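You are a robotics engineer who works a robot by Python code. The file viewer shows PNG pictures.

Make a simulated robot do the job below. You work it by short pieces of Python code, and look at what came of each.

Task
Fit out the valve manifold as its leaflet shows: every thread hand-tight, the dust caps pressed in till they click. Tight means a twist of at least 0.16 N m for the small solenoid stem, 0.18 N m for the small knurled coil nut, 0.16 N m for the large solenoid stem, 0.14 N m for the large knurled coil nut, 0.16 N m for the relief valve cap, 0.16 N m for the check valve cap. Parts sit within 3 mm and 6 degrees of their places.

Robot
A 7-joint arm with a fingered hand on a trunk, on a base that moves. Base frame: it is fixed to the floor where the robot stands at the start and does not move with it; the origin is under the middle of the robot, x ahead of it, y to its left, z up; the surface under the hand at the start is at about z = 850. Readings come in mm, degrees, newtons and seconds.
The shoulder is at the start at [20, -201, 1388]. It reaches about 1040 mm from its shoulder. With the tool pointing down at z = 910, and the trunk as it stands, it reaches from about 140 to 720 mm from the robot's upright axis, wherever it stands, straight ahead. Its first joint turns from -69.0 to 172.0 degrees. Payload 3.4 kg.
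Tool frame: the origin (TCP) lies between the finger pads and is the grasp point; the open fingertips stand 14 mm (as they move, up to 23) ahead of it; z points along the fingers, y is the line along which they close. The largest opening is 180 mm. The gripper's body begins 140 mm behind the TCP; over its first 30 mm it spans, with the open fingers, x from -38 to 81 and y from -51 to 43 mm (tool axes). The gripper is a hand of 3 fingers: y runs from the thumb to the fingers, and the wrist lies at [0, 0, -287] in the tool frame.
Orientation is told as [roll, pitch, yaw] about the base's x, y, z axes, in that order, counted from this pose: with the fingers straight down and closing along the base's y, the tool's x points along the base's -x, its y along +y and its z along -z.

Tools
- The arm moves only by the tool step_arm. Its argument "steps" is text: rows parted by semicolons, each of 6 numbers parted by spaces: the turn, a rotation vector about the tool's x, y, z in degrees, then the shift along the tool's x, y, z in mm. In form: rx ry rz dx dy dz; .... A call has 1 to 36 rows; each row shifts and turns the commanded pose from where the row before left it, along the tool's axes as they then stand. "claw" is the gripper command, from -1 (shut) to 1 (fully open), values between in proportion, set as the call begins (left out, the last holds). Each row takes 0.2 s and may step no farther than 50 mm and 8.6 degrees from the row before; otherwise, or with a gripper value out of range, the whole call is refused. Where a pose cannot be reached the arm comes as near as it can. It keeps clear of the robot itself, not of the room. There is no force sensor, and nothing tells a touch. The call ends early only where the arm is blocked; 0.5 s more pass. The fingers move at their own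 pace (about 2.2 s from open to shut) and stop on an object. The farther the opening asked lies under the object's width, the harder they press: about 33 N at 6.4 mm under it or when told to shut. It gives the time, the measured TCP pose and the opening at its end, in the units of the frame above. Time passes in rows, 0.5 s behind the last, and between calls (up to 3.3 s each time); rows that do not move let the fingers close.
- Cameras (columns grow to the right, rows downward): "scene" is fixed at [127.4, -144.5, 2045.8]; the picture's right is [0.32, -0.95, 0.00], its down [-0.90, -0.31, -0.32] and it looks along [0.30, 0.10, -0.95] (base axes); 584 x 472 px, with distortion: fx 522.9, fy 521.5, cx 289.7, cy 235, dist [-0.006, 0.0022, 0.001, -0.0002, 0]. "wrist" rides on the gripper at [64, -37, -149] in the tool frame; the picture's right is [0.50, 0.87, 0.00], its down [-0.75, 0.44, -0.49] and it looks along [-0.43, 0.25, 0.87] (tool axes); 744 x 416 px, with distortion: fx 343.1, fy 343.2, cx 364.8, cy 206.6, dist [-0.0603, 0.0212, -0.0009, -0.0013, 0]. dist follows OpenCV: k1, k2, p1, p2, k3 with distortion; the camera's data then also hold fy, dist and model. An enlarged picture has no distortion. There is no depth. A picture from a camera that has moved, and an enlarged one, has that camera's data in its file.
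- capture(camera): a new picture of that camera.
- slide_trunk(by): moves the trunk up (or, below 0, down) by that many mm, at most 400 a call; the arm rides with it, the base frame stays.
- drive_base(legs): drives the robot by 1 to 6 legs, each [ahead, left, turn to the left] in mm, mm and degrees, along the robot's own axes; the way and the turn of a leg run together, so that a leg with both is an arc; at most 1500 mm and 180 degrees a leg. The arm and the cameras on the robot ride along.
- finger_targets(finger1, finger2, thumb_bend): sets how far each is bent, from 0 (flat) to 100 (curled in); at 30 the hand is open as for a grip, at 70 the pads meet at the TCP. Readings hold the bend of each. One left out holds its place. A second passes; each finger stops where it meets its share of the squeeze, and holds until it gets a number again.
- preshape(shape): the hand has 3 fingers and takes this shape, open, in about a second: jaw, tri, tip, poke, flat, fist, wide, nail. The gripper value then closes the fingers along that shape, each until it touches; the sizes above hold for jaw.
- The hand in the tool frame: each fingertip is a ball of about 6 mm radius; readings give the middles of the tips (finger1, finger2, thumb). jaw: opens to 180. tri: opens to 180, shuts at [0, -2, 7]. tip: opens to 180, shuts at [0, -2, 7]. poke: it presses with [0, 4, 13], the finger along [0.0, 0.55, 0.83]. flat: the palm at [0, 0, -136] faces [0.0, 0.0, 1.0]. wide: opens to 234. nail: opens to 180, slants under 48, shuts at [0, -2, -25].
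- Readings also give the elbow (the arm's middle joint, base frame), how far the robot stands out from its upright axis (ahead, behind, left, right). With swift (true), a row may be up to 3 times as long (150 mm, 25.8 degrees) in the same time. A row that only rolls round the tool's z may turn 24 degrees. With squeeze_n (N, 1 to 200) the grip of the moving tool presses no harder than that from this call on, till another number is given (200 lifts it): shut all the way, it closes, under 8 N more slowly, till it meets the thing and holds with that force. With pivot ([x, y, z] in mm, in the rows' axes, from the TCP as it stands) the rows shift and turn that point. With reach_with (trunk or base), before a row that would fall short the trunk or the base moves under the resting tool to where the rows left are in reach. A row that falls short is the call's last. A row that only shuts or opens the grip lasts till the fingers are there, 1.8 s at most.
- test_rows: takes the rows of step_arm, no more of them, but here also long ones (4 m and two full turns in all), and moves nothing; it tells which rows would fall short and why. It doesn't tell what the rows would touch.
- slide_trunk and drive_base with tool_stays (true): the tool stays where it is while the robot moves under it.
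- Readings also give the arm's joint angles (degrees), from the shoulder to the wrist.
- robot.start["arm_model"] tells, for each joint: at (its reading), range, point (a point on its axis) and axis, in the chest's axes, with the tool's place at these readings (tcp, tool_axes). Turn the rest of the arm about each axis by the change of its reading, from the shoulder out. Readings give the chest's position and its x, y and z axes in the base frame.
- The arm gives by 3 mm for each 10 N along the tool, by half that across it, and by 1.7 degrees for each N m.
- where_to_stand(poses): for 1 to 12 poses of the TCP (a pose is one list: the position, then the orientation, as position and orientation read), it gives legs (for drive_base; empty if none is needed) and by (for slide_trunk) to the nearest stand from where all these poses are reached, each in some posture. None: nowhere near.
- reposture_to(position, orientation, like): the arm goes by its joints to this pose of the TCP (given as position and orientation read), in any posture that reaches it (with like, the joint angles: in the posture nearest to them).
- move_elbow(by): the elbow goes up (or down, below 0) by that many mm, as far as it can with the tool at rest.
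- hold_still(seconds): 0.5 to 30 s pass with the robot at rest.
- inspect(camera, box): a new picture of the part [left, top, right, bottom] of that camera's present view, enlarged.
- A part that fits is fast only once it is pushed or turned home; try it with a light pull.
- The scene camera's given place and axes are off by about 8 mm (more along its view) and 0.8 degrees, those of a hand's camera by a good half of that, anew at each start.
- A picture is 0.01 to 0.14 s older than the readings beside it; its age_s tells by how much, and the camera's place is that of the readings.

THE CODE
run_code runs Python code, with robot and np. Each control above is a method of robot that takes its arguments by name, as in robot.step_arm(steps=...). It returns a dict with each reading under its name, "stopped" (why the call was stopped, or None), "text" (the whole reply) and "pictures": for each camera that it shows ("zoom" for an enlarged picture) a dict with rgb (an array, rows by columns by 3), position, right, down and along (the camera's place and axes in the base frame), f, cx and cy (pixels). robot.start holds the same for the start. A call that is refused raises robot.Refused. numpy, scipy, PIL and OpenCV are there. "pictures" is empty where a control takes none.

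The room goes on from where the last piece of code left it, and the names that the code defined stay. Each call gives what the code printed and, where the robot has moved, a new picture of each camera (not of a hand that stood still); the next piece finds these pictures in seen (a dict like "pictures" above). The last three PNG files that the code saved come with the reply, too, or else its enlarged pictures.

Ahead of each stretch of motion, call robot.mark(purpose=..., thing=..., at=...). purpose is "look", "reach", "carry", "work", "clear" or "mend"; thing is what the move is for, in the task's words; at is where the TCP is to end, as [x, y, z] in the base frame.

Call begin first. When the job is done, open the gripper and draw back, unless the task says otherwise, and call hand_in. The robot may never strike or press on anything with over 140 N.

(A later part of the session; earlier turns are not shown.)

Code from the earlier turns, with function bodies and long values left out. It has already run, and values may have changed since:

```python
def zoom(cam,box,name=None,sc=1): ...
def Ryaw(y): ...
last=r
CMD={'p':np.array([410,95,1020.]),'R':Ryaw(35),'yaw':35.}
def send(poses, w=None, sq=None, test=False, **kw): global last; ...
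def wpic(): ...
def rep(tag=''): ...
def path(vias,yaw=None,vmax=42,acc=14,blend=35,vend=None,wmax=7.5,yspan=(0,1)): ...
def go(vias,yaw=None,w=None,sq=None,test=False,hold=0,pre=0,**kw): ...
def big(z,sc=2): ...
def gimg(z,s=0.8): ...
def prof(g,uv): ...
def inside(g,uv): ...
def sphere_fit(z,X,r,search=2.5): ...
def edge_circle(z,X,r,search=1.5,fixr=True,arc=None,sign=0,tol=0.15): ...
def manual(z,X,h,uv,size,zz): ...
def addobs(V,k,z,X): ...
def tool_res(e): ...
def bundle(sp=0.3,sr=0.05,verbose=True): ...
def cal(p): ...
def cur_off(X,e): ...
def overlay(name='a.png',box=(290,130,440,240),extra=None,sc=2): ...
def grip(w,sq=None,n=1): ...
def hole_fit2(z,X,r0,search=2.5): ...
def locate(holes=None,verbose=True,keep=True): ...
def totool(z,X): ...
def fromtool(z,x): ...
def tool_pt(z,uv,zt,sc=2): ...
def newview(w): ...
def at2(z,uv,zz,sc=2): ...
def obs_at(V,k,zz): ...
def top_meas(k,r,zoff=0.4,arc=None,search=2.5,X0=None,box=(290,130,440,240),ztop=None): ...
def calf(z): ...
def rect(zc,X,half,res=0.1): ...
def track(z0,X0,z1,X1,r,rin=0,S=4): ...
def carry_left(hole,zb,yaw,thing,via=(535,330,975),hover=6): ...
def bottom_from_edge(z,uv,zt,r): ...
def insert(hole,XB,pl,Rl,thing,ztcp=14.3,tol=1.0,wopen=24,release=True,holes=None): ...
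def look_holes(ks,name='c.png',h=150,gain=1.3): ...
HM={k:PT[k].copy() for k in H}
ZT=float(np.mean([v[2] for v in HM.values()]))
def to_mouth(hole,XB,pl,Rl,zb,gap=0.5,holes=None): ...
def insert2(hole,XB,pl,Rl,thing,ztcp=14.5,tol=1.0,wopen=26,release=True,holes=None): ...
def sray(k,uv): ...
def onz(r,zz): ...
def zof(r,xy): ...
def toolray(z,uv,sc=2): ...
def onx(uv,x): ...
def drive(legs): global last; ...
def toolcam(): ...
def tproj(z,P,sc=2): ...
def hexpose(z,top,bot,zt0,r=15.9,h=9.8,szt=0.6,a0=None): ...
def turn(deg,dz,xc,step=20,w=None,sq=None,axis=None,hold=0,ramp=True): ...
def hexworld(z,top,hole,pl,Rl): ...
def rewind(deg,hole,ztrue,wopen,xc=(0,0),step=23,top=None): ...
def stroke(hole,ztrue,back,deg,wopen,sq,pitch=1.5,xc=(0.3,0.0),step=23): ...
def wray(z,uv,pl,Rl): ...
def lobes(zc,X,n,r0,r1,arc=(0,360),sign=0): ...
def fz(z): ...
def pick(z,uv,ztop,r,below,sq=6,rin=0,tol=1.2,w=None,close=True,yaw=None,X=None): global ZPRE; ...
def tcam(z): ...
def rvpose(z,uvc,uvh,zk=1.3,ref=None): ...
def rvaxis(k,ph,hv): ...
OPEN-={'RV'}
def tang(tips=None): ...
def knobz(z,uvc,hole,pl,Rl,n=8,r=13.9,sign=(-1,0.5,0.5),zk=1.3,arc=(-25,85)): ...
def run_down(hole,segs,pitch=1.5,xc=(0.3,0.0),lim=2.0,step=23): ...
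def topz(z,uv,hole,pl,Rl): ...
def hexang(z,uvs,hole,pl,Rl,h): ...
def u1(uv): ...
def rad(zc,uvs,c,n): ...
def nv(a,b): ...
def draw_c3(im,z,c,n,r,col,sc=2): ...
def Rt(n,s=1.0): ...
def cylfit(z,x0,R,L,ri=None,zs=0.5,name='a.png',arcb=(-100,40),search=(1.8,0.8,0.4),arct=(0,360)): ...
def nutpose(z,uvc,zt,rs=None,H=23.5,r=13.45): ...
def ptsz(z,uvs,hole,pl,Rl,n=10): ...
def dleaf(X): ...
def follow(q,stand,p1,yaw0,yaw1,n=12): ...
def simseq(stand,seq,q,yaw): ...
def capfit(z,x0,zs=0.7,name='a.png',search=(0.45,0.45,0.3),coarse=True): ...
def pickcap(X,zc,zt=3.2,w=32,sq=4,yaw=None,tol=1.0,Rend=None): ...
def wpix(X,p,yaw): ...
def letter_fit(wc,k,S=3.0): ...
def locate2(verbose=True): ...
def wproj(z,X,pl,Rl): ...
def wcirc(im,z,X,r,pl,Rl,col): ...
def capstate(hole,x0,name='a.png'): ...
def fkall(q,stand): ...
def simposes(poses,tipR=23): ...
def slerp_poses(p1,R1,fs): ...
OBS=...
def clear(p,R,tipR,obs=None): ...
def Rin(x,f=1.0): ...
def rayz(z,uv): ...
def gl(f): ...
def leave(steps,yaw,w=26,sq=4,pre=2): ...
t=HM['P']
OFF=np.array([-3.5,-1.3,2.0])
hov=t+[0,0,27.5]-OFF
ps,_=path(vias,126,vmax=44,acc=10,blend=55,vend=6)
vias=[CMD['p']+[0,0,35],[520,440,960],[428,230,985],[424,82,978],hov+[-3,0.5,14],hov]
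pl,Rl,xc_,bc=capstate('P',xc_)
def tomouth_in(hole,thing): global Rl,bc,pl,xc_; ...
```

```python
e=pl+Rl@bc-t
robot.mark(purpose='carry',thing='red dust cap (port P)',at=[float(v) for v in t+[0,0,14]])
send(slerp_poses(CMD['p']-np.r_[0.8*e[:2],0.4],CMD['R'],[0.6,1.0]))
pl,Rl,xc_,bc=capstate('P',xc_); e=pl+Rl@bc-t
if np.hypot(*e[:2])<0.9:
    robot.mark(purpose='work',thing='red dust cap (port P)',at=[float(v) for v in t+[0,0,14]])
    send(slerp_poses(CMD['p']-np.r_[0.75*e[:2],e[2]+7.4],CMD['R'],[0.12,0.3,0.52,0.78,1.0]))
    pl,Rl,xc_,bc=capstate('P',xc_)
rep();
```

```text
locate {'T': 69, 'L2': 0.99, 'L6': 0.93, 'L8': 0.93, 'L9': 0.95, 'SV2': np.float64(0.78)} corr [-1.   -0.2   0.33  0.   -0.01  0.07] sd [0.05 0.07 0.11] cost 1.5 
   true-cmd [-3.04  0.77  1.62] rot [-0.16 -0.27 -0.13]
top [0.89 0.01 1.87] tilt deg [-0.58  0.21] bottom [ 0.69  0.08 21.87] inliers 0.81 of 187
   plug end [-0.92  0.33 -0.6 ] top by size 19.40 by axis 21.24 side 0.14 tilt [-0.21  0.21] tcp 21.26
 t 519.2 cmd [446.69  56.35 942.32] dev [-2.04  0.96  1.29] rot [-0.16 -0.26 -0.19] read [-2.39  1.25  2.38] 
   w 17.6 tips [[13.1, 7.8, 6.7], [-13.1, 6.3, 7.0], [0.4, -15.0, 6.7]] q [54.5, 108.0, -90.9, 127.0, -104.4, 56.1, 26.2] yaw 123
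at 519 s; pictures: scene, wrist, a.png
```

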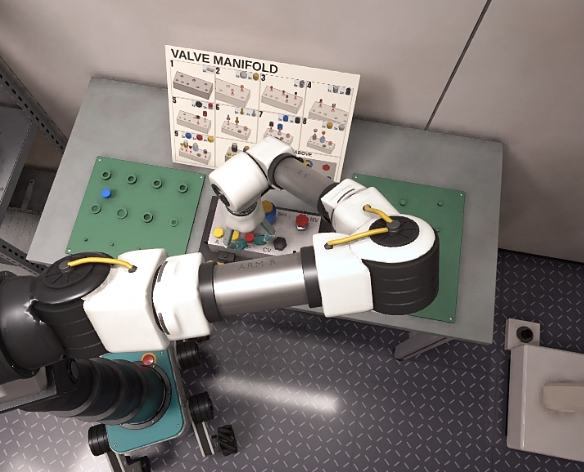

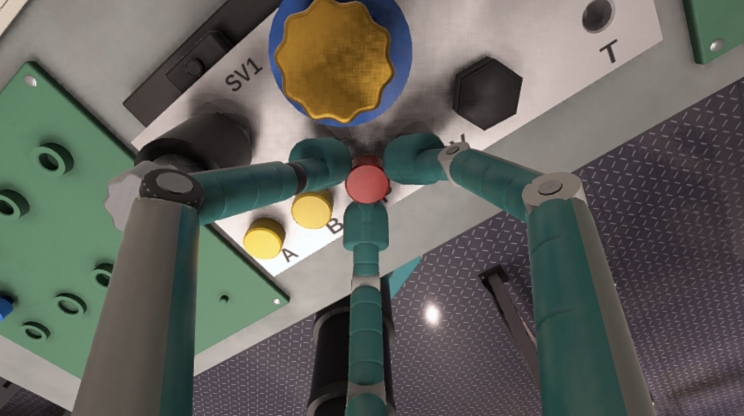

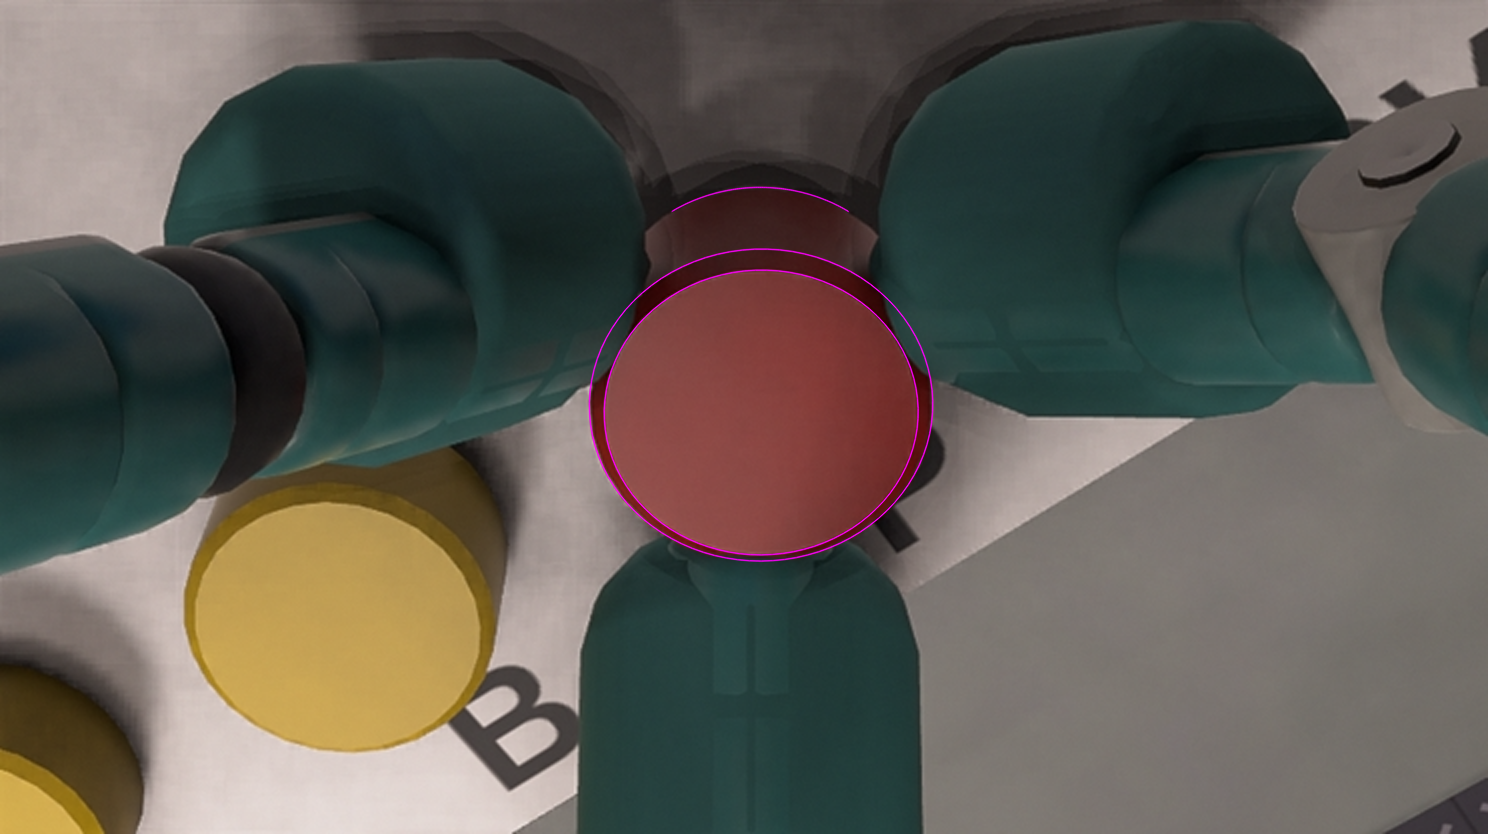

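```python
robot.mark(purpose='work',thing='red dust cap (port P)',at=[float(v) for v in t+[0,0,14]])
pa=CMD['p'].copy()
send([(pa+np.array([0.55*a,-0.3*a,-7.4*f]),CMD['R']) for a,f in ((0.7,0.1),(1,0.28),(1,0.52),(1,0.78),(1,1.0))])
pl,Rl,xc_,bc=capstate('P',xc_); rep();
```

```text
locate {'T': 70, 'L2': 0.99, 'L6': 0.93, 'L8': 0.93, 'L9': 0.94, 'SV2': np.float64(0.88)} corr [-0.26 -0.44 -0.48  0.   -0.09  0.11] sd [0.06 0.07 0.12] cost 1.9 
   true-cmd [-3.16  0.54  2.21] rot [-0.15 -0.17 -0.16]
top [ 0.82 -0.17  1.75] tilt deg [-0.91  0.13] bottom [ 0.5  -0.13 21.74] inliers 0.85 of 189
   plug end [-0.46  0.08 -7.29] top by size 12.70 by axis 13.19 side 0.23 tilt [-0.43  0.55] tcp 14.45
 t 520.5 cmd [447.24  56.05 934.92] dev [-2.89  0.98  2.69] rot [-0.15 -0.09 -0.27] read [-3.04  0.55  2.58] 
   w 17.8 tips [[13.1, 7.8, 6.7], [-13.1, 6.3, 7.0], [0.4, -15.0, 6.7]] q [54.1, 107.3, -91.5, 126.4, -105.1, 55.2, 26.5] yaw 123
at 521 s; pictures: scene, wrist, a.png
```

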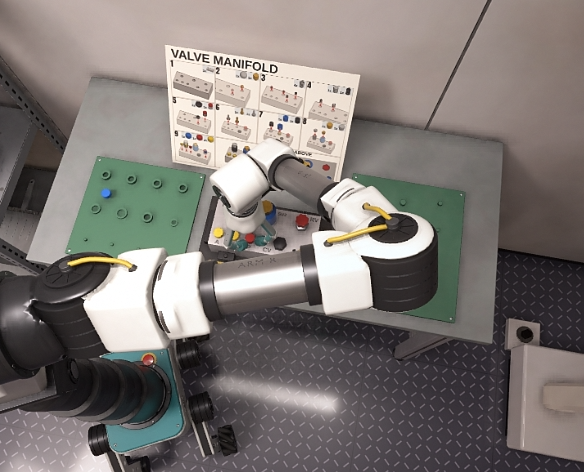

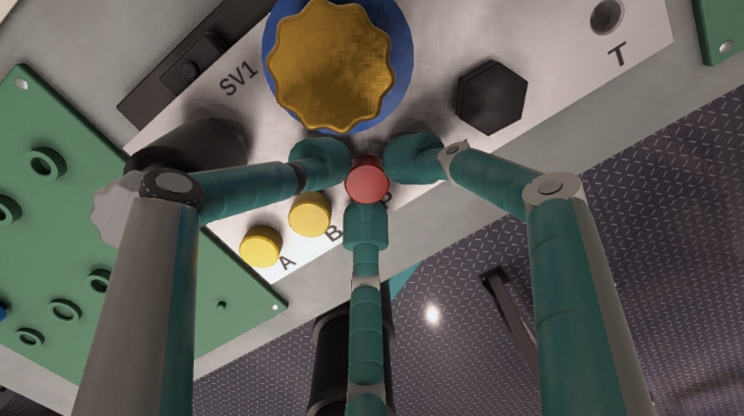

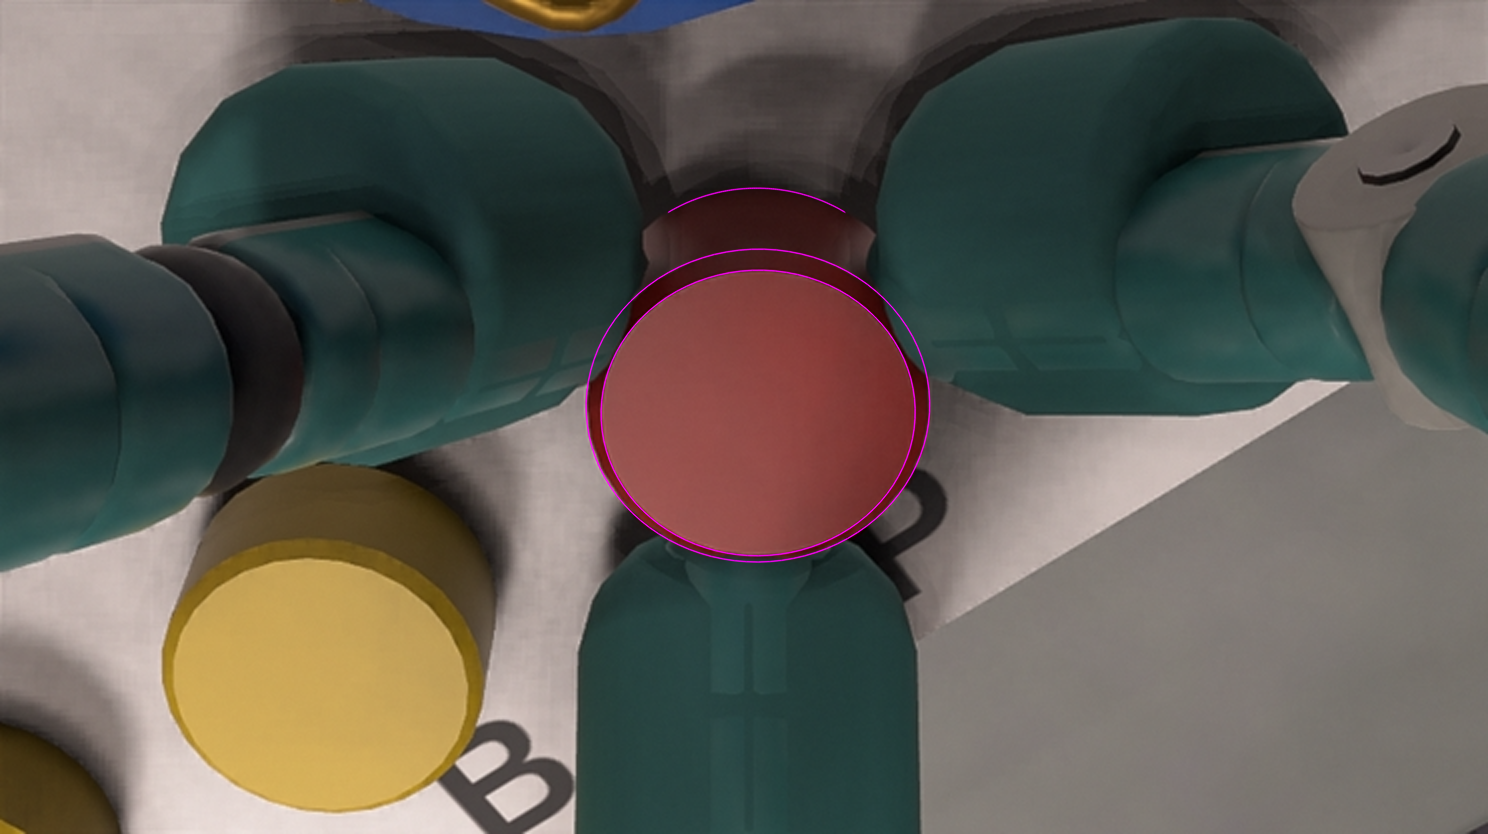

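```python
def press_pull(hole,thing,over=6.0,lift=8.0):
    global pl,Rl,xc_,bc
    t=HM[hole]
    robot.mark(purpose='work',thing=thing,at=[float(v) for v in t+[0,0,13]])
    send(slerp_poses(CMD['p']-[0,0,over],CMD['R'],[0.0,0.1,0.35,0.65,0.9,1.0]),w=0,sq=16)
    pl,Rl,xc_,bc=capstate(hole,xc_,name='b.png'); top=(pl+Rl@xc_[:3])[2]-ZT; rep()
    if top<12.2:
        robot.mark(purpose='work',thing=thing,at=[float(v) for v in t+[0,0,16]])
        send(slerp_poses(CMD['p']+[0,0,lift],CMD['R'],[0.2,0.45,0.62,0.8,0.92,1.0]),w=0,sq=2)
        pl,Rl,xc_,bc=capstate(hole,xc_+[0,0,2.0,0,0]); rep()
press_pull('P','red dust cap (port P)')
```

```text
locate {'T': 70, 'L2': 0.99, 'L6': 0.93, 'L8': 0.92, 'L9': 0.93, 'SV2': np.float64(0.88)} corr [-0.35 -0.03 -0.69 -0.01 -0.07  0.11] sd [0.05 0.07 0.11] cost 1.8 
   true-cmd [-2.74  0.98  6.2 ] rot [-0.12 -0.27 -0.19]
top [0.78 0.17 1.03] tilt deg [-0.76  0.02] bottom [ 0.51  0.18 21.03] inliers 0.86 of 185
   plug end [-0.26  0.36 -8.59] top by size 11.41 by axis 11.96 side 0.08 tilt [-0.16  0.51] tcp 12.44
 t 521.8 cmd [447.24  56.05 928.92] dev [-2.39  1.01  6.89] rot [-0.11 -0.2  -0.3 ] read [-1.64  0.85  7.18] 
   w 18.1 tips [[13.0, 7.8, 5.7], [-11.9, 5.6, 6.1], [-0.1, -14.8, 6.9]] q [53.9, 107.0, -91.7, 126.0, -105.2, 54.9, 26.5] yaw 123
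locate {'T': 73, 'L2': 1.0, 'L6': 0.93, 'L8': 0.93, 'L9': 0.94, 'SV2': np.float64(0.87)} corr [-0.51  0.4   0.18 -0.01 -0.07  0.08] sd [0.05 0.07 0.11] cost 1.8 
   true-cmd [-2.56  0.45  0.25] rot [-0.16 -0.18 -0.16]
top [0.26 0.03 2.95] tilt deg [-0.8  -0.05] bottom [-0.02  0.01 22.95] inliers 0.83 of 187
   plug end [-0.26  0.34 -8.46] top by size 11.54 by axis 12.03 side 0.06 tilt [-0.22  0.54] tcp 14.49
 t 523.1 cmd [447.24  56.05 936.92] dev [-2.05  0.05  0.07] rot [-0.15 -0.11 -0.24] read [-2.04 -0.85  1.18] 
   w 17.7 tips [[14.2, 7.9, 6.6], [-13.7, 7.1, 6.7], [0.7, -16.3, 8.3]] q [53.9, 107.3, -91.3, 126.2, -104.8, 55.2, 26.3] yaw 123
at 523 s; pictures: scene, wrist, b.png, a.png
```

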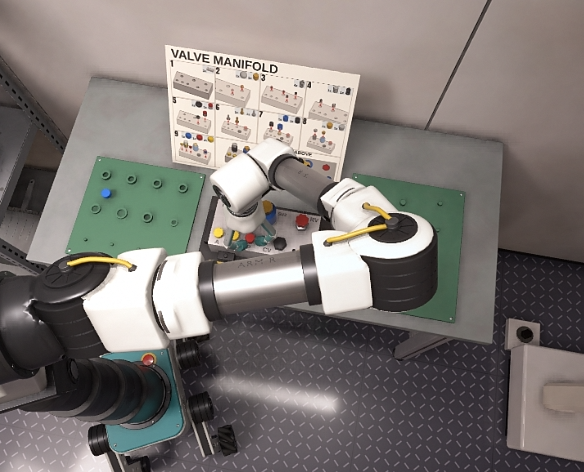

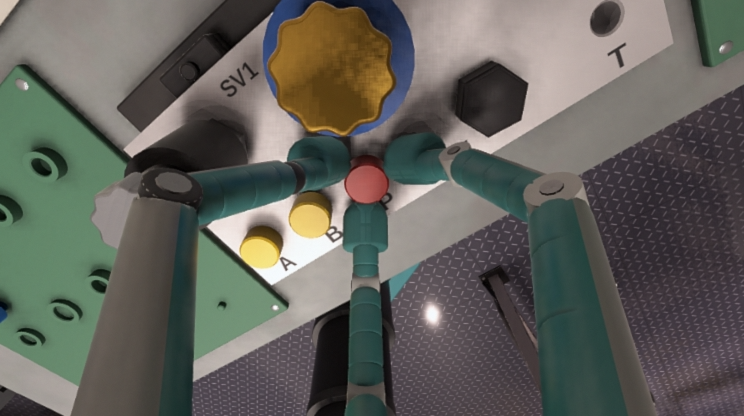

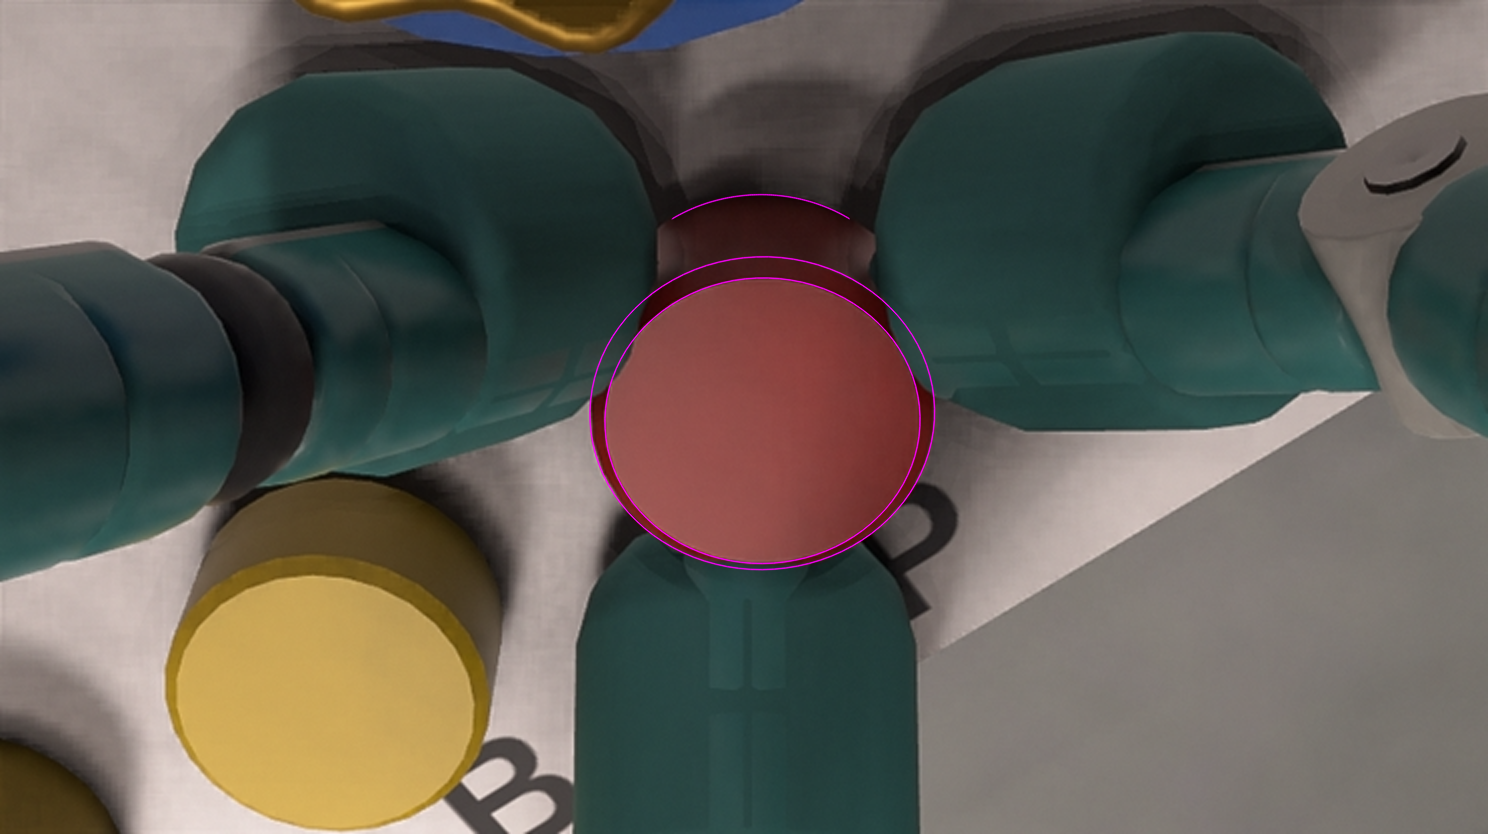

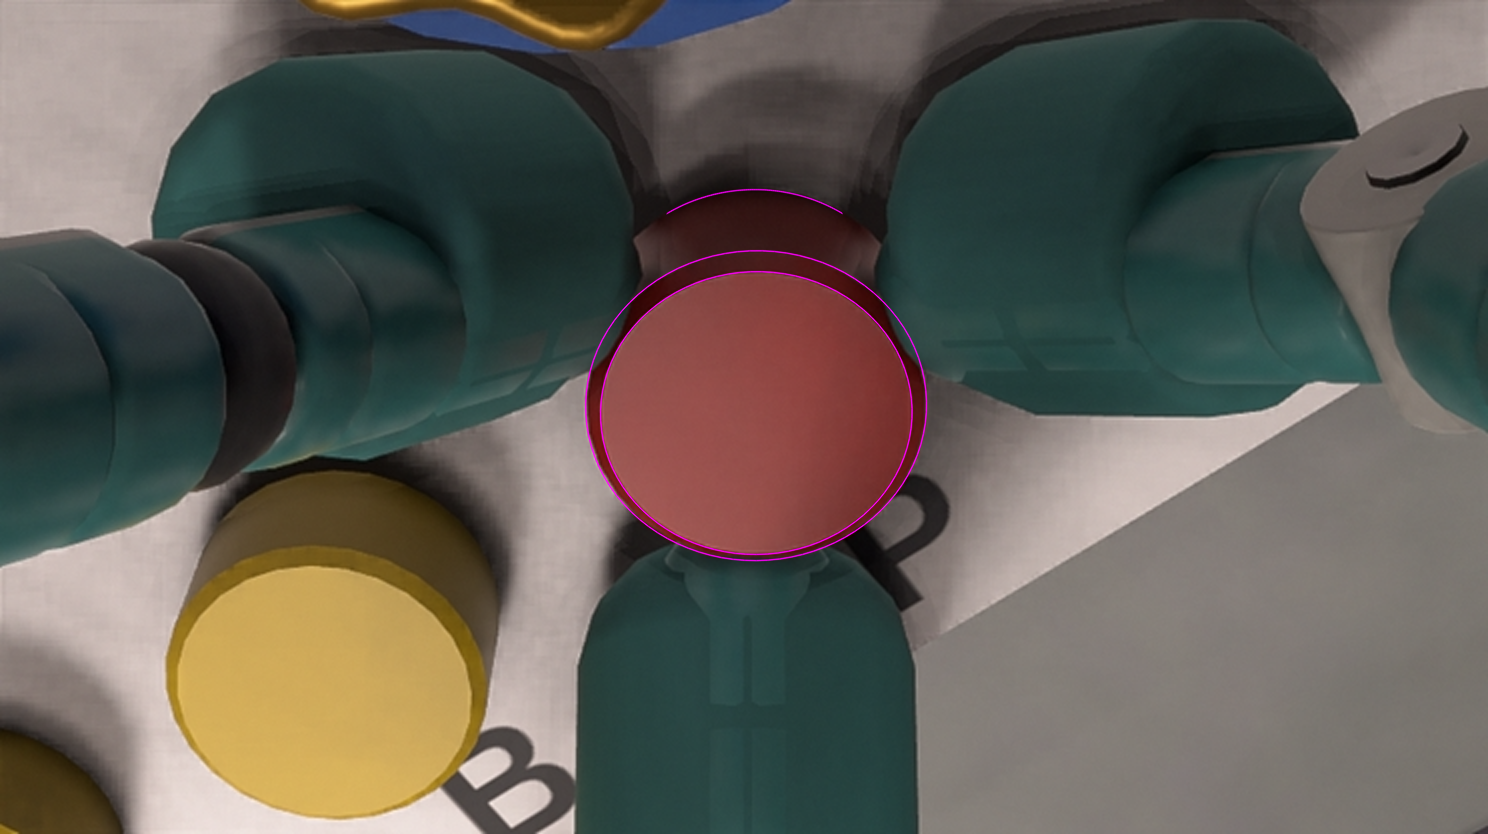

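```python
OBS['P']=('P',11,0,12)
st=(((0,0,2),0),((-0.5,0,7),0.1),((-3,0,16),0.35),((-9,1,27),0.7),((-18,6,38),1.0))
for d_,f_ in st: print(d_,{k:float(v) for k,v in clear(pl+d_,Ryaw(123+3*f_),19.5).items() if v<14})
robot.mark(purpose='clear',thing='red dust cap (port P)',at=[427.,62.,977.])
leave(st,126)
rep()
Xb=np.array([457.8,435.1,878.5]); OFF=np.array([-1.3,-0.5,2.1])
vias=[[422,110,984],[424,230,984],Xb+[-6,-35,55]-OFF,Xb+[0,0,26]-OFF]
ps,_=path(vias,150,vmax=44,acc=14,blend=60,vend=8)
cl=min(min(clear(p+[-3,0,2],R,23).values()) for p,R in ps[:9]); print(len(ps),cl)
zz_=zoom('wrist',(250,90,480,260),'b.png')
if cl>8:
    robot.mark(purpose='reach',thing='blue dust cap',at=[float(v) for v in Xb+[0,0,3]])
    go(vias,150,w=36,vmax=44,acc=14,blend=60,vend=8)
    rep(); zh=overlay('a.png',(290,105,440,215))
```

```text
(0, 0, 2) {'coil1': 12.5, 'nut1': 6.7, 'CV': 11.0, 'B': 7.3, 'P': 1.8}
(-0.5, 0, 7) {'nut1': 7.0, 'CV': 13.6, 'B': 9.0, 'P': 2.1}
(-3, 0, 16) {'nut1': 11.1, 'P': 6.7}
(-9, 1, 27) {}
(-18, 6, 38) {}
 t 525.6 cmd [429.24  62.05 974.92] dev [-3.77  0.57  1.97] rot [-0.07 -0.23 -0.34] read [-3.44  0.35  3.18] 
   w 25.1 tips [[16.7, 10.7, 7.0], [-17.0, 10.0, 7.2], [0.1, -19.6, 7.7]] q [55.2, 112.4, -87.5, 132.5, -102.1, 59.3, 23.7] yaw 126
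14 14.8
 t 529.7 cmd [459.1 435.6 902.4] dev [0.2  1.14 2.25] rot [ 0.24  0.04 -0.48] read [0.6 0.7 2.2] 
   w 34.5 tips [[21.0, 11.5, 6.4], [-20.6, 12.0, 7.2], [0.1, -25.1, 8.2]] q [61.9, 45.5, -82.3, 104.0, -112.3, 82.4, 34.6] yaw 150
at 530 s; pictures: scene, wrist, b.png, a.png
```

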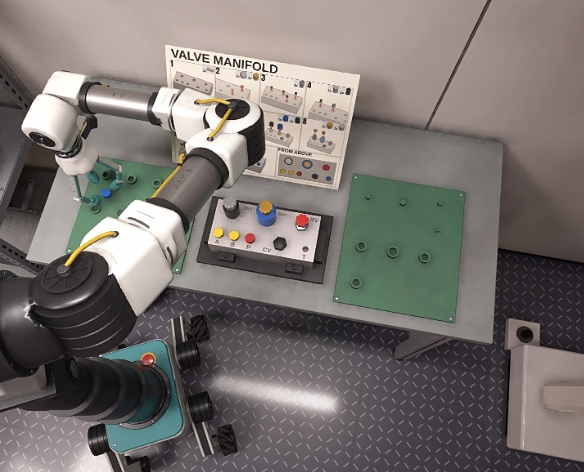

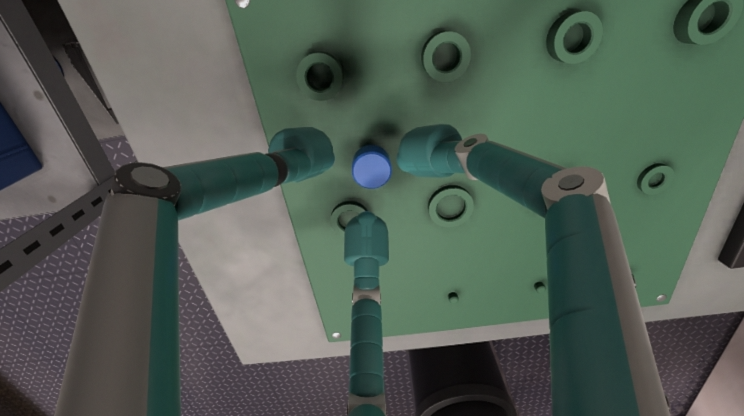

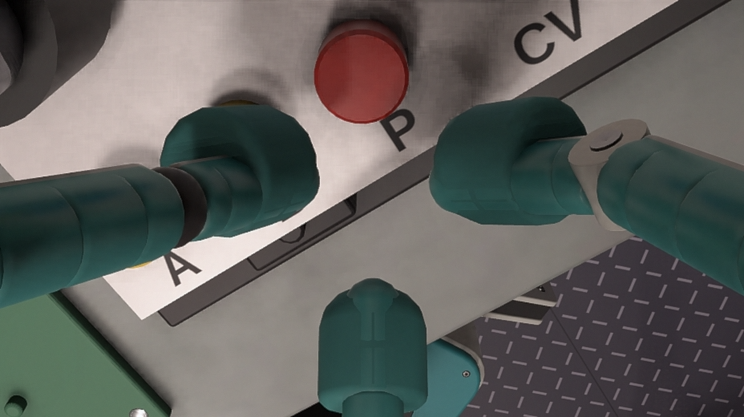

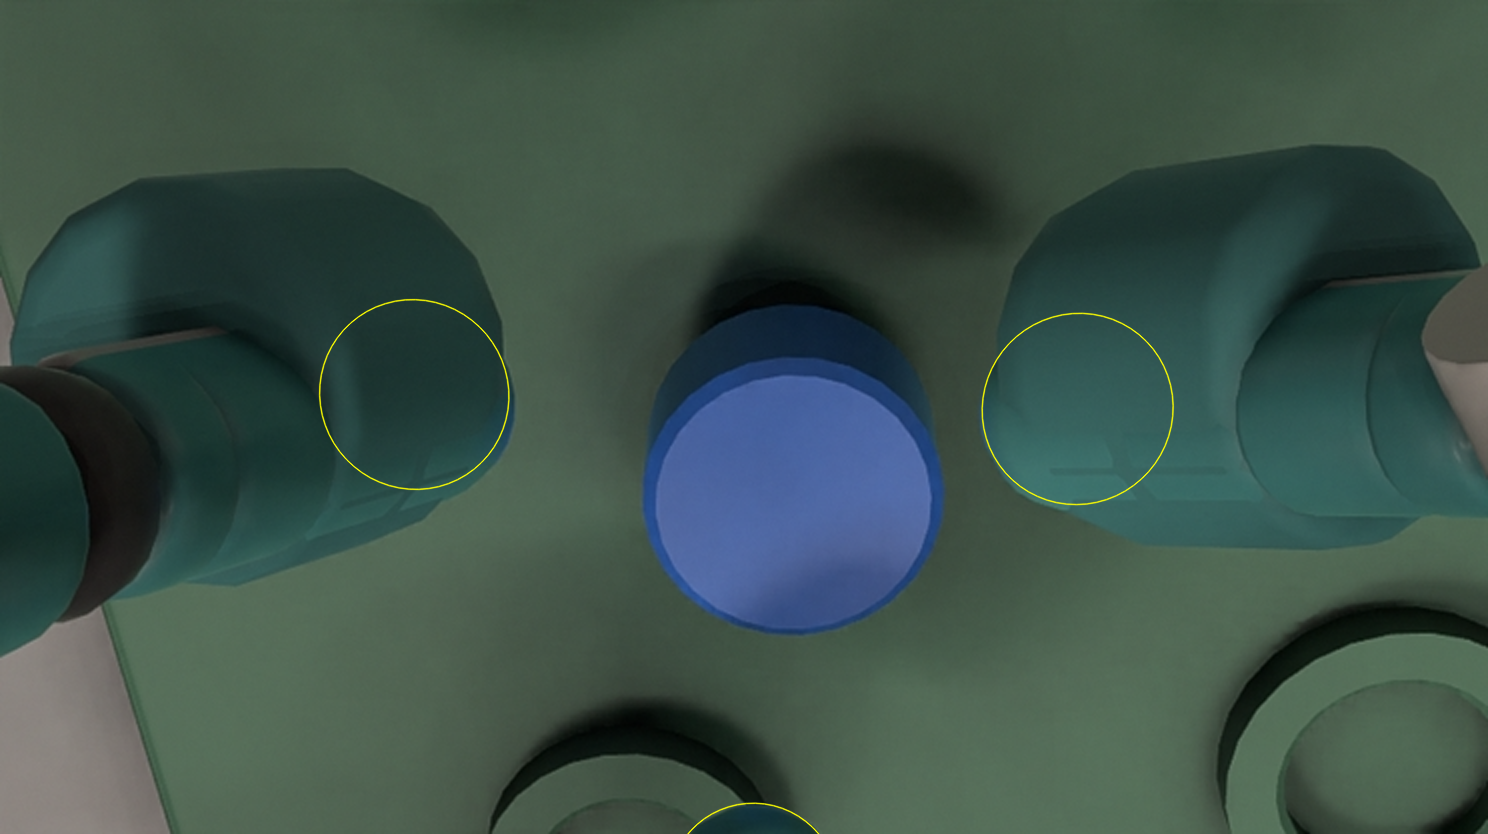

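```python
zh=zoom('wrist',(290,105,440,215)); zc=calf(zh)
x0=zc['tR'].T@(Xb-zc['tcp']); print('guess',x0)
o_,Rc_=toolcam(); v_=Rc_@np.array([((793+0.5)/2-0.5-zh['cx'])/zh['f'],((501+0.5)/2-0.5-zh['cy'])/zh['f'],1]); x0=o_+v_*(x0[2]-o_[2])/v_[2]; print(x0)
xb_,bb_=capfit(zh,np.r_[x0,0,0],zs=1.2,name='c.png')
Xb2=zc['tcp']+zc['tR']@xb_[:3]; print('world top',Xb2,'dev',zc['tcp']-CMD['p'])
if abs(Xb2[2]-878.3)<1.6 and np.linalg.norm(Xb2[:2]-Xb[:2])<7:
    OFF=np.array([-0.6,0.3,2.1])
    robot.mark(purpose='reach',thing='blue dust cap',at=[float(v) for v in Xb2+[0,0,3.2]])
    xc_,bc=pickcap(Xb2,zc,zt=3.3,w=32,sq=4)
```

```text
guess [-0.39  2.26 26.08]
[-0.62  3.85 26.08]
top [-0.7   3.87 25.51] tilt deg [ 0.31 -0.23] bottom [-0.59  3.79 45.51] inliers 0.96 of 196
world top [456.72 433.87 879.07] dev [0.2  1.14 2.18]
top [-0.61 -1.58  4.21] tilt deg [0.31 0.11] bottom [-0.5  -1.54 24.21] inliers 0.95 of 189
top [-0.53  0.15  3.13] tilt deg [0.14 0.17] bottom [-0.48  0.22 23.13] inliers 0.96 of 183
top [0.08 1.11 2.4 ] tilt deg [ 0.3 -1.3] bottom [ 0.18  0.66 22.39] inliers 0.95 of 183
 t 532.3 cmd [457.19 434.67 879.45] dev [0.89 0.9  3.61] rot [ 0.32 -0.03 -0.49] read [ 0.21 -0.67  2.75] 
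   w 18.2 tips [[13.1, 7.2, 7.0], [-14.0, 7.8, 6.7], [0.0, -13.4, 7.6]] q [60.1, 45.2, -83.1, 102.8, -114.0, 80.5, 34.2] yaw 150
at 532 s; pictures: scene, wrist, c.png, b.png, a.png
```

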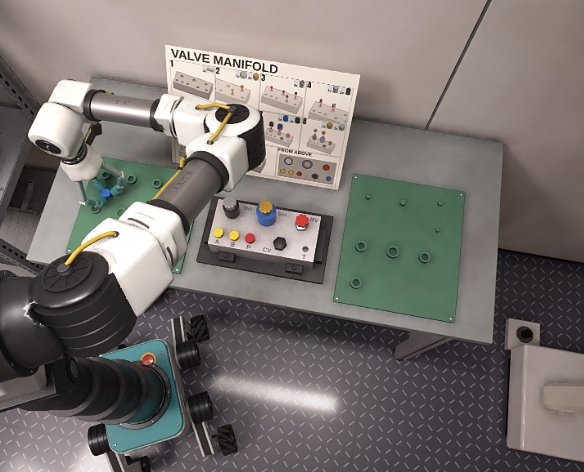

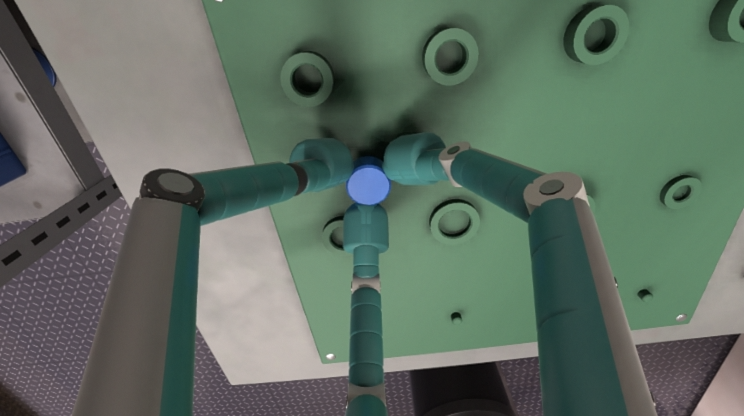

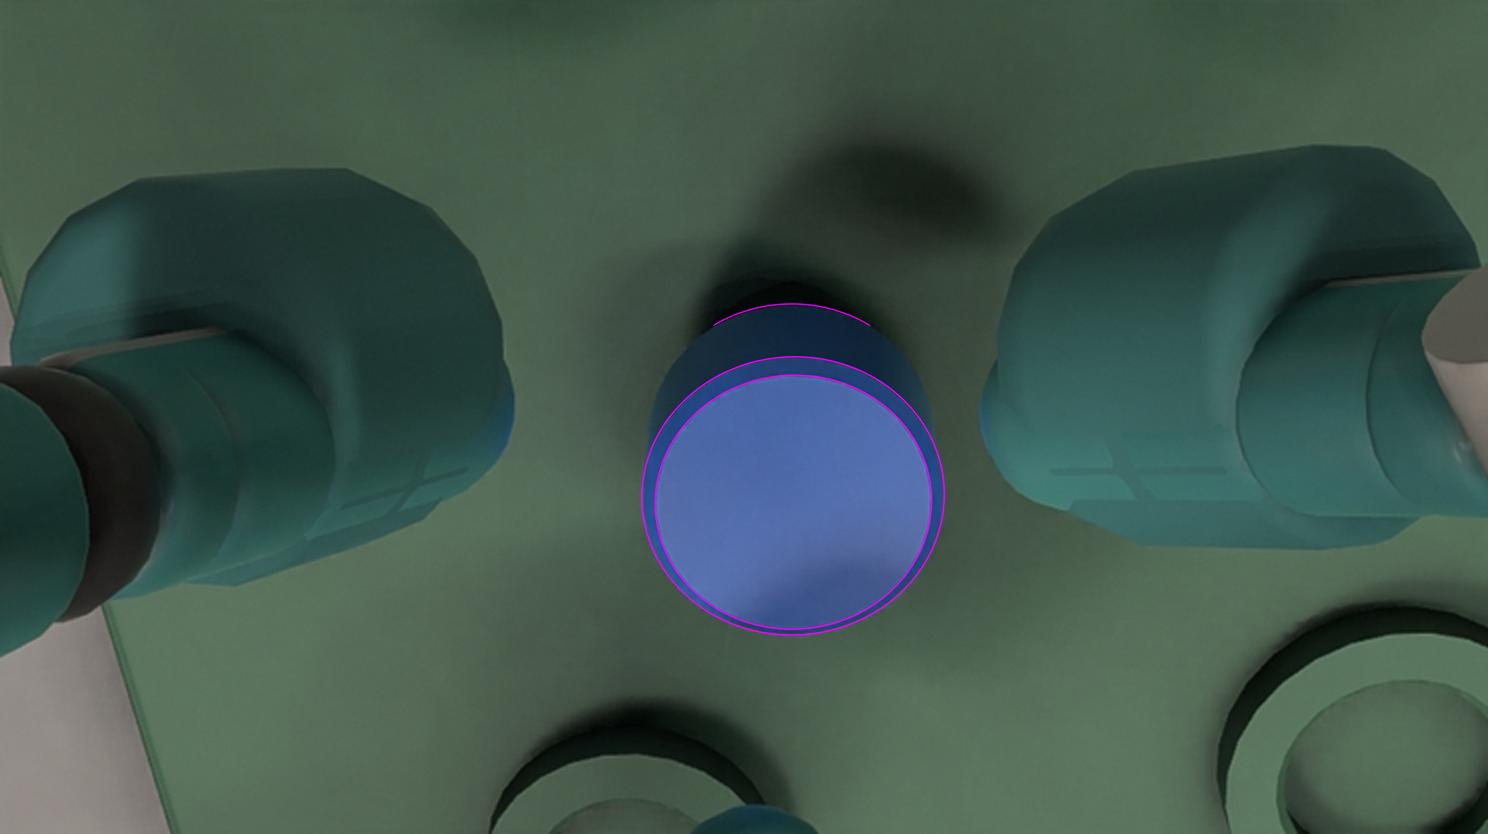

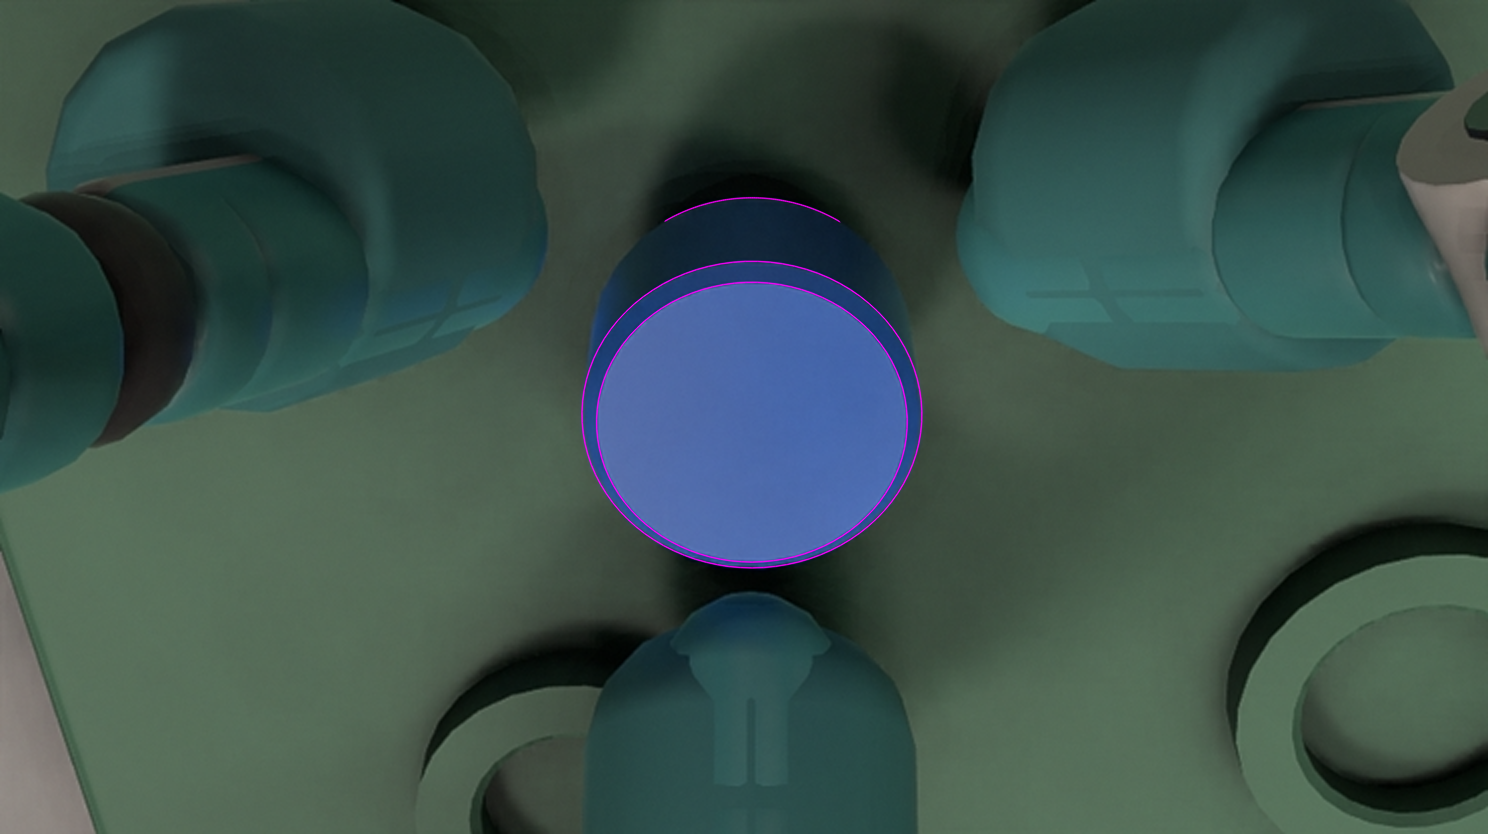

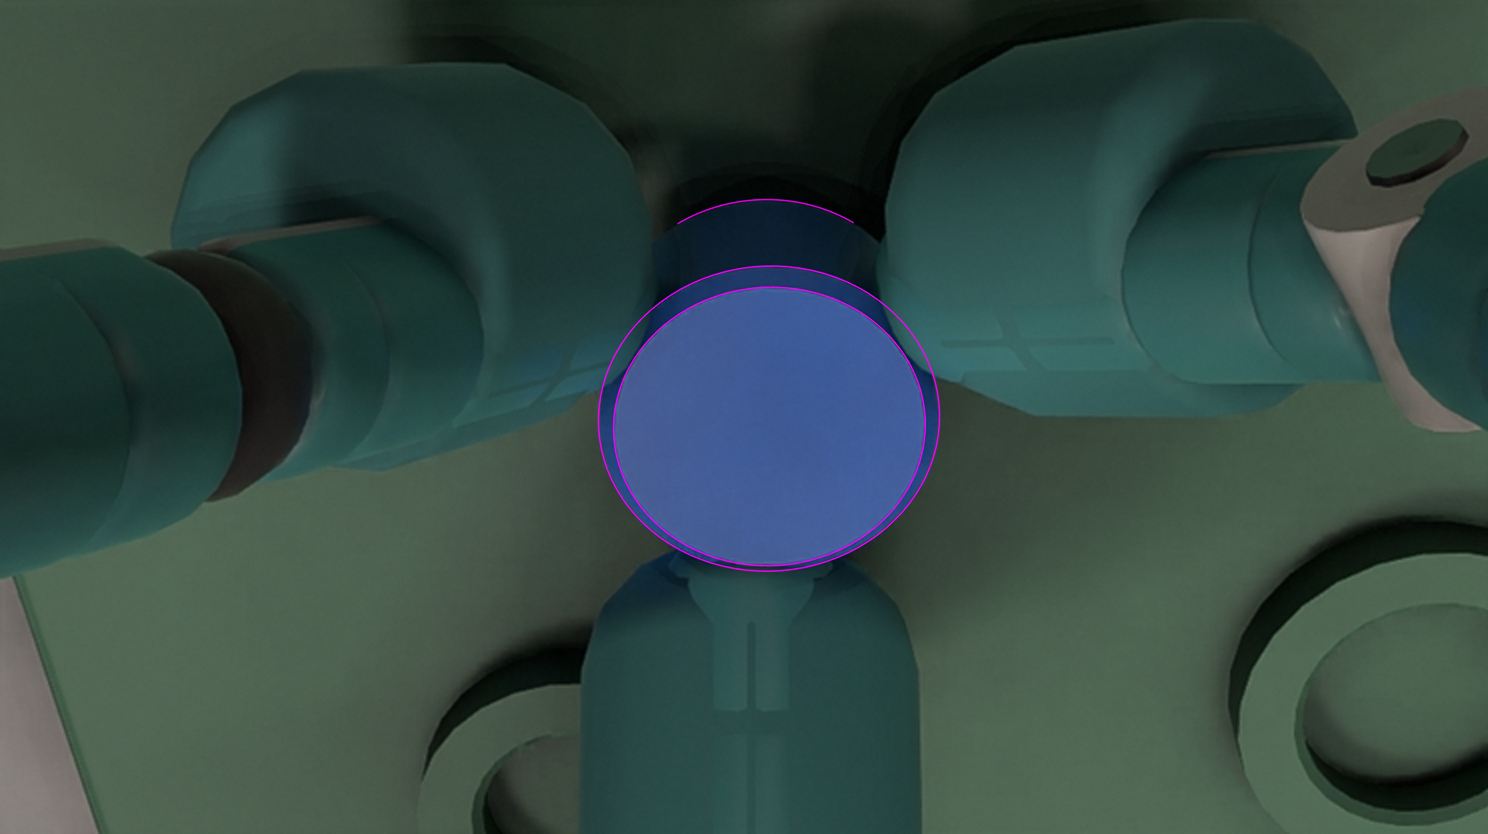

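```python
t=HM['T']
for y in (150,158,164,170,176,184):
    print(y,{k:float(v) for k,v in clear(t+[0,0,12.6],Ryaw(y),14.8).items() if v<45},'open',min(clear(t+[0,0,15],Ryaw(y),21).values()))
OFF=np.array([-3.0,-0.3,2.1])
hov=t+[0,0,28]-OFF
vias=[CMD['p']+[0,0,35],[432,290,975],[424,140,986],[436,-20,982],hov+[-3,2,16],hov]
ps,_=path(vias,166,vmax=44,acc=10,blend=55,vend=6)
print(len(ps))
for p,R in ps[-14:]: print(np.round(p),{k:float(v) for k,v in clear(p+OFF,R,14.8).items() if v<25})
print(go(vias,166,test=True,vmax=44,acc=10,blend=55,vend=6))
simposes(ps[::2]+[ps[-1]])
print(last['elbow'],last['stands out'])
```

```text
150 {'coil2': 35.8, 'nut2': 35.6, 'CV': 13.4, 'RV': 9.6} open 6.7
158 {'coil2': 34.7, 'nut2': 34.2, 'CV': 10.2, 'RV': 13.1} open 7.8
164 {'coil2': 35.0, 'nut2': 34.5, 'CV': 8.1, 'RV': 15.9} open 5.1
170 {'coil2': 36.0, 'nut2': 35.8, 'CV': 6.4, 'RV': 18.7} open 2.9
176 {'coil2': 37.9, 'nut2': 38.2, 'CV': 5.0, 'RV': 21.6} open 1.3
184 {'coil2': 41.6, 'nut2': 42.6, 'CV': 4.0, 'RV': 18.6} open 0.0
19
[436. 309. 965.] {}
[431. 268. 975.] {}
[429. 226. 980.] {}
[426. 184. 983.] {}
[426. 142. 985.] {'nut1': 24.9}
[427.  99. 985.] {}
[430.  57. 984.] {}
[433.  19. 983.] {}
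[439. -13. 980.] {}
[447. -38. 975.] {}
[457. -55. 968.] {'CV': 23.4}
[463. -66. 960.] {'CV': 21.9, 'RV': 20.4}
[466. -68. 952.] {'CV': 17.9, 'RV': 17.1}
[466. -68. 949.] {'CV': 16.0, 'RV': 16.8}
every row is in reach
fingertips at the last pose, as now bent (base frame): [[475.0, -80.0, 944.0], [448.0, -73.0, 944.0], [467.0, -55.0, 944.0]]
[457. 435. 885.] arm 190 body 150 fingers 141 [  60.   46.  -83.  102. -113.   79.   31.]
[454. 418. 919.] arm 201 body 156 fingers 146 [  62.   50.  -82.  107. -111.   82.   31.]
[442. 349. 951.] arm 214 body 162 fingers 156 [  62.   61.  -81.  118. -109.   82.   29.]
[431. 268. 975.] arm 244 body 188 fingers 183 [  62.   76.  -81.  128. -107.   79.   23.]
[426. 184. 983.] arm 266 body 207 fingers 203 [  60.   92.  -83.  132. -105.   72.   10.]
[427.  99. 985.] arm 286 body 218 fingers 214 [  58.  108.  -87.  132. -102.   63.   -7.]
[433.  19. 983.] arm 305 body 222 fingers 218 [ 58. 118. -93. 126. -96.  56. -27.]
[447. -38. 975.] arm 310 body 214 fingers 209 [ 59. 122. -97. 119. -91.  52. -41.]
[463. -66. 960.] arm 300 body 197 fingers 190 [  59.  121. -100.  113.  -89.   50.  -49.]
[466. -68. 949.] arm 293 body 189 fingers 182 [  59.  120. -102.  112.  -89.   49.  -51.]
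[466. -68. 949.] arm 293 body 189 fingers 182 [  59.  120. -102.  112.  -89.   49.  -51.]
[514.0, 92.4, 1243.3] [539.0, 285.0, 256.0, 532.0]
at 532 s; pictures: scene, wrist
```

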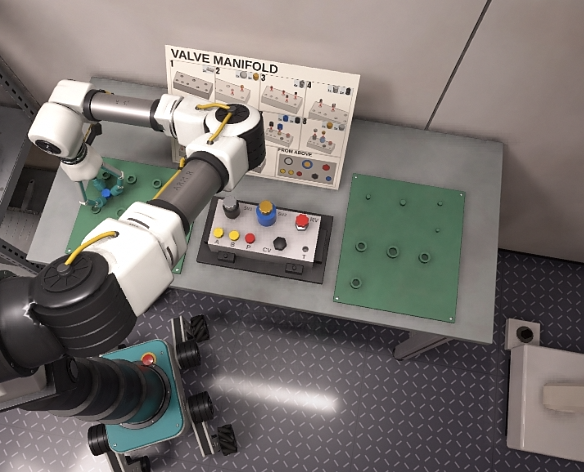

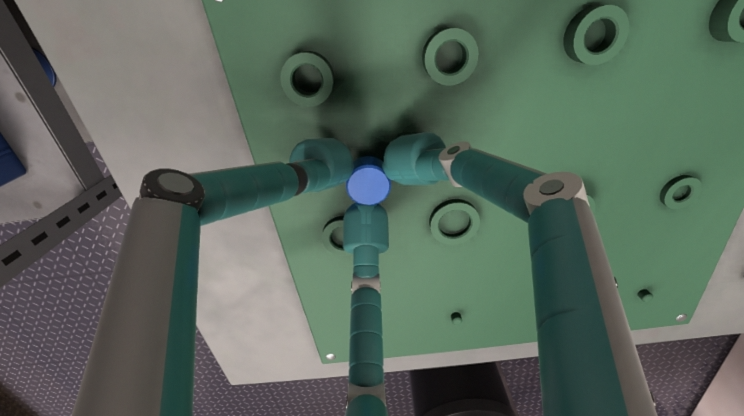

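```python
robot.mark(purpose='carry',thing='blue dust cap (port T)',at=[float(v) for v in t+[0,0,14]])
go(vias,155,w=0,sq=6,vmax=44,acc=10,blend=55,vend=6)
OPEN.discard('T')
rep(); pl,Rl,xc_,bc=capstate('T',xc_)
```

```text
t 536.9 cmd [466.41 -68.26 948.58] dev [-3.96 -3.47  1.54] rot [ 0.16 -0.44 -0.54] read [-2.91 -3.14  2.32] 
   w 17.2 tips [[12.3, 8.2, 7.0], [-12.6, 7.3, 6.5], [-0.9, -12.7, 6.3]] q [55.3, 121.2, -98.8, 115.5, -90.1, 47.0, -35.9] yaw 155
locate {'L7': 0.95, 'L8': 0.94, 'L10': 0.89, 'L11': 0.95} corr [-0.03  0.26 -0.16  0.01 -0.   -0.05] sd [0.11 0.13 0.37] cost 0.3 
   true-cmd [-3.99 -3.21  1.39] rot [ 0.17 -0.44 -0.59]
top [-0.11  1.53  3.28] tilt deg [ 0.48 -0.93] bottom [ 0.05  1.2  23.28] inliers 0.85 of 183
   plug end [-1.29 -3.95  4.  ] top by size 24.00 by axis 28.49 side 4.03 tilt [1.27 0.8 ] tcp 27.29
at 537 s; pictures: scene, wrist, a.png
```

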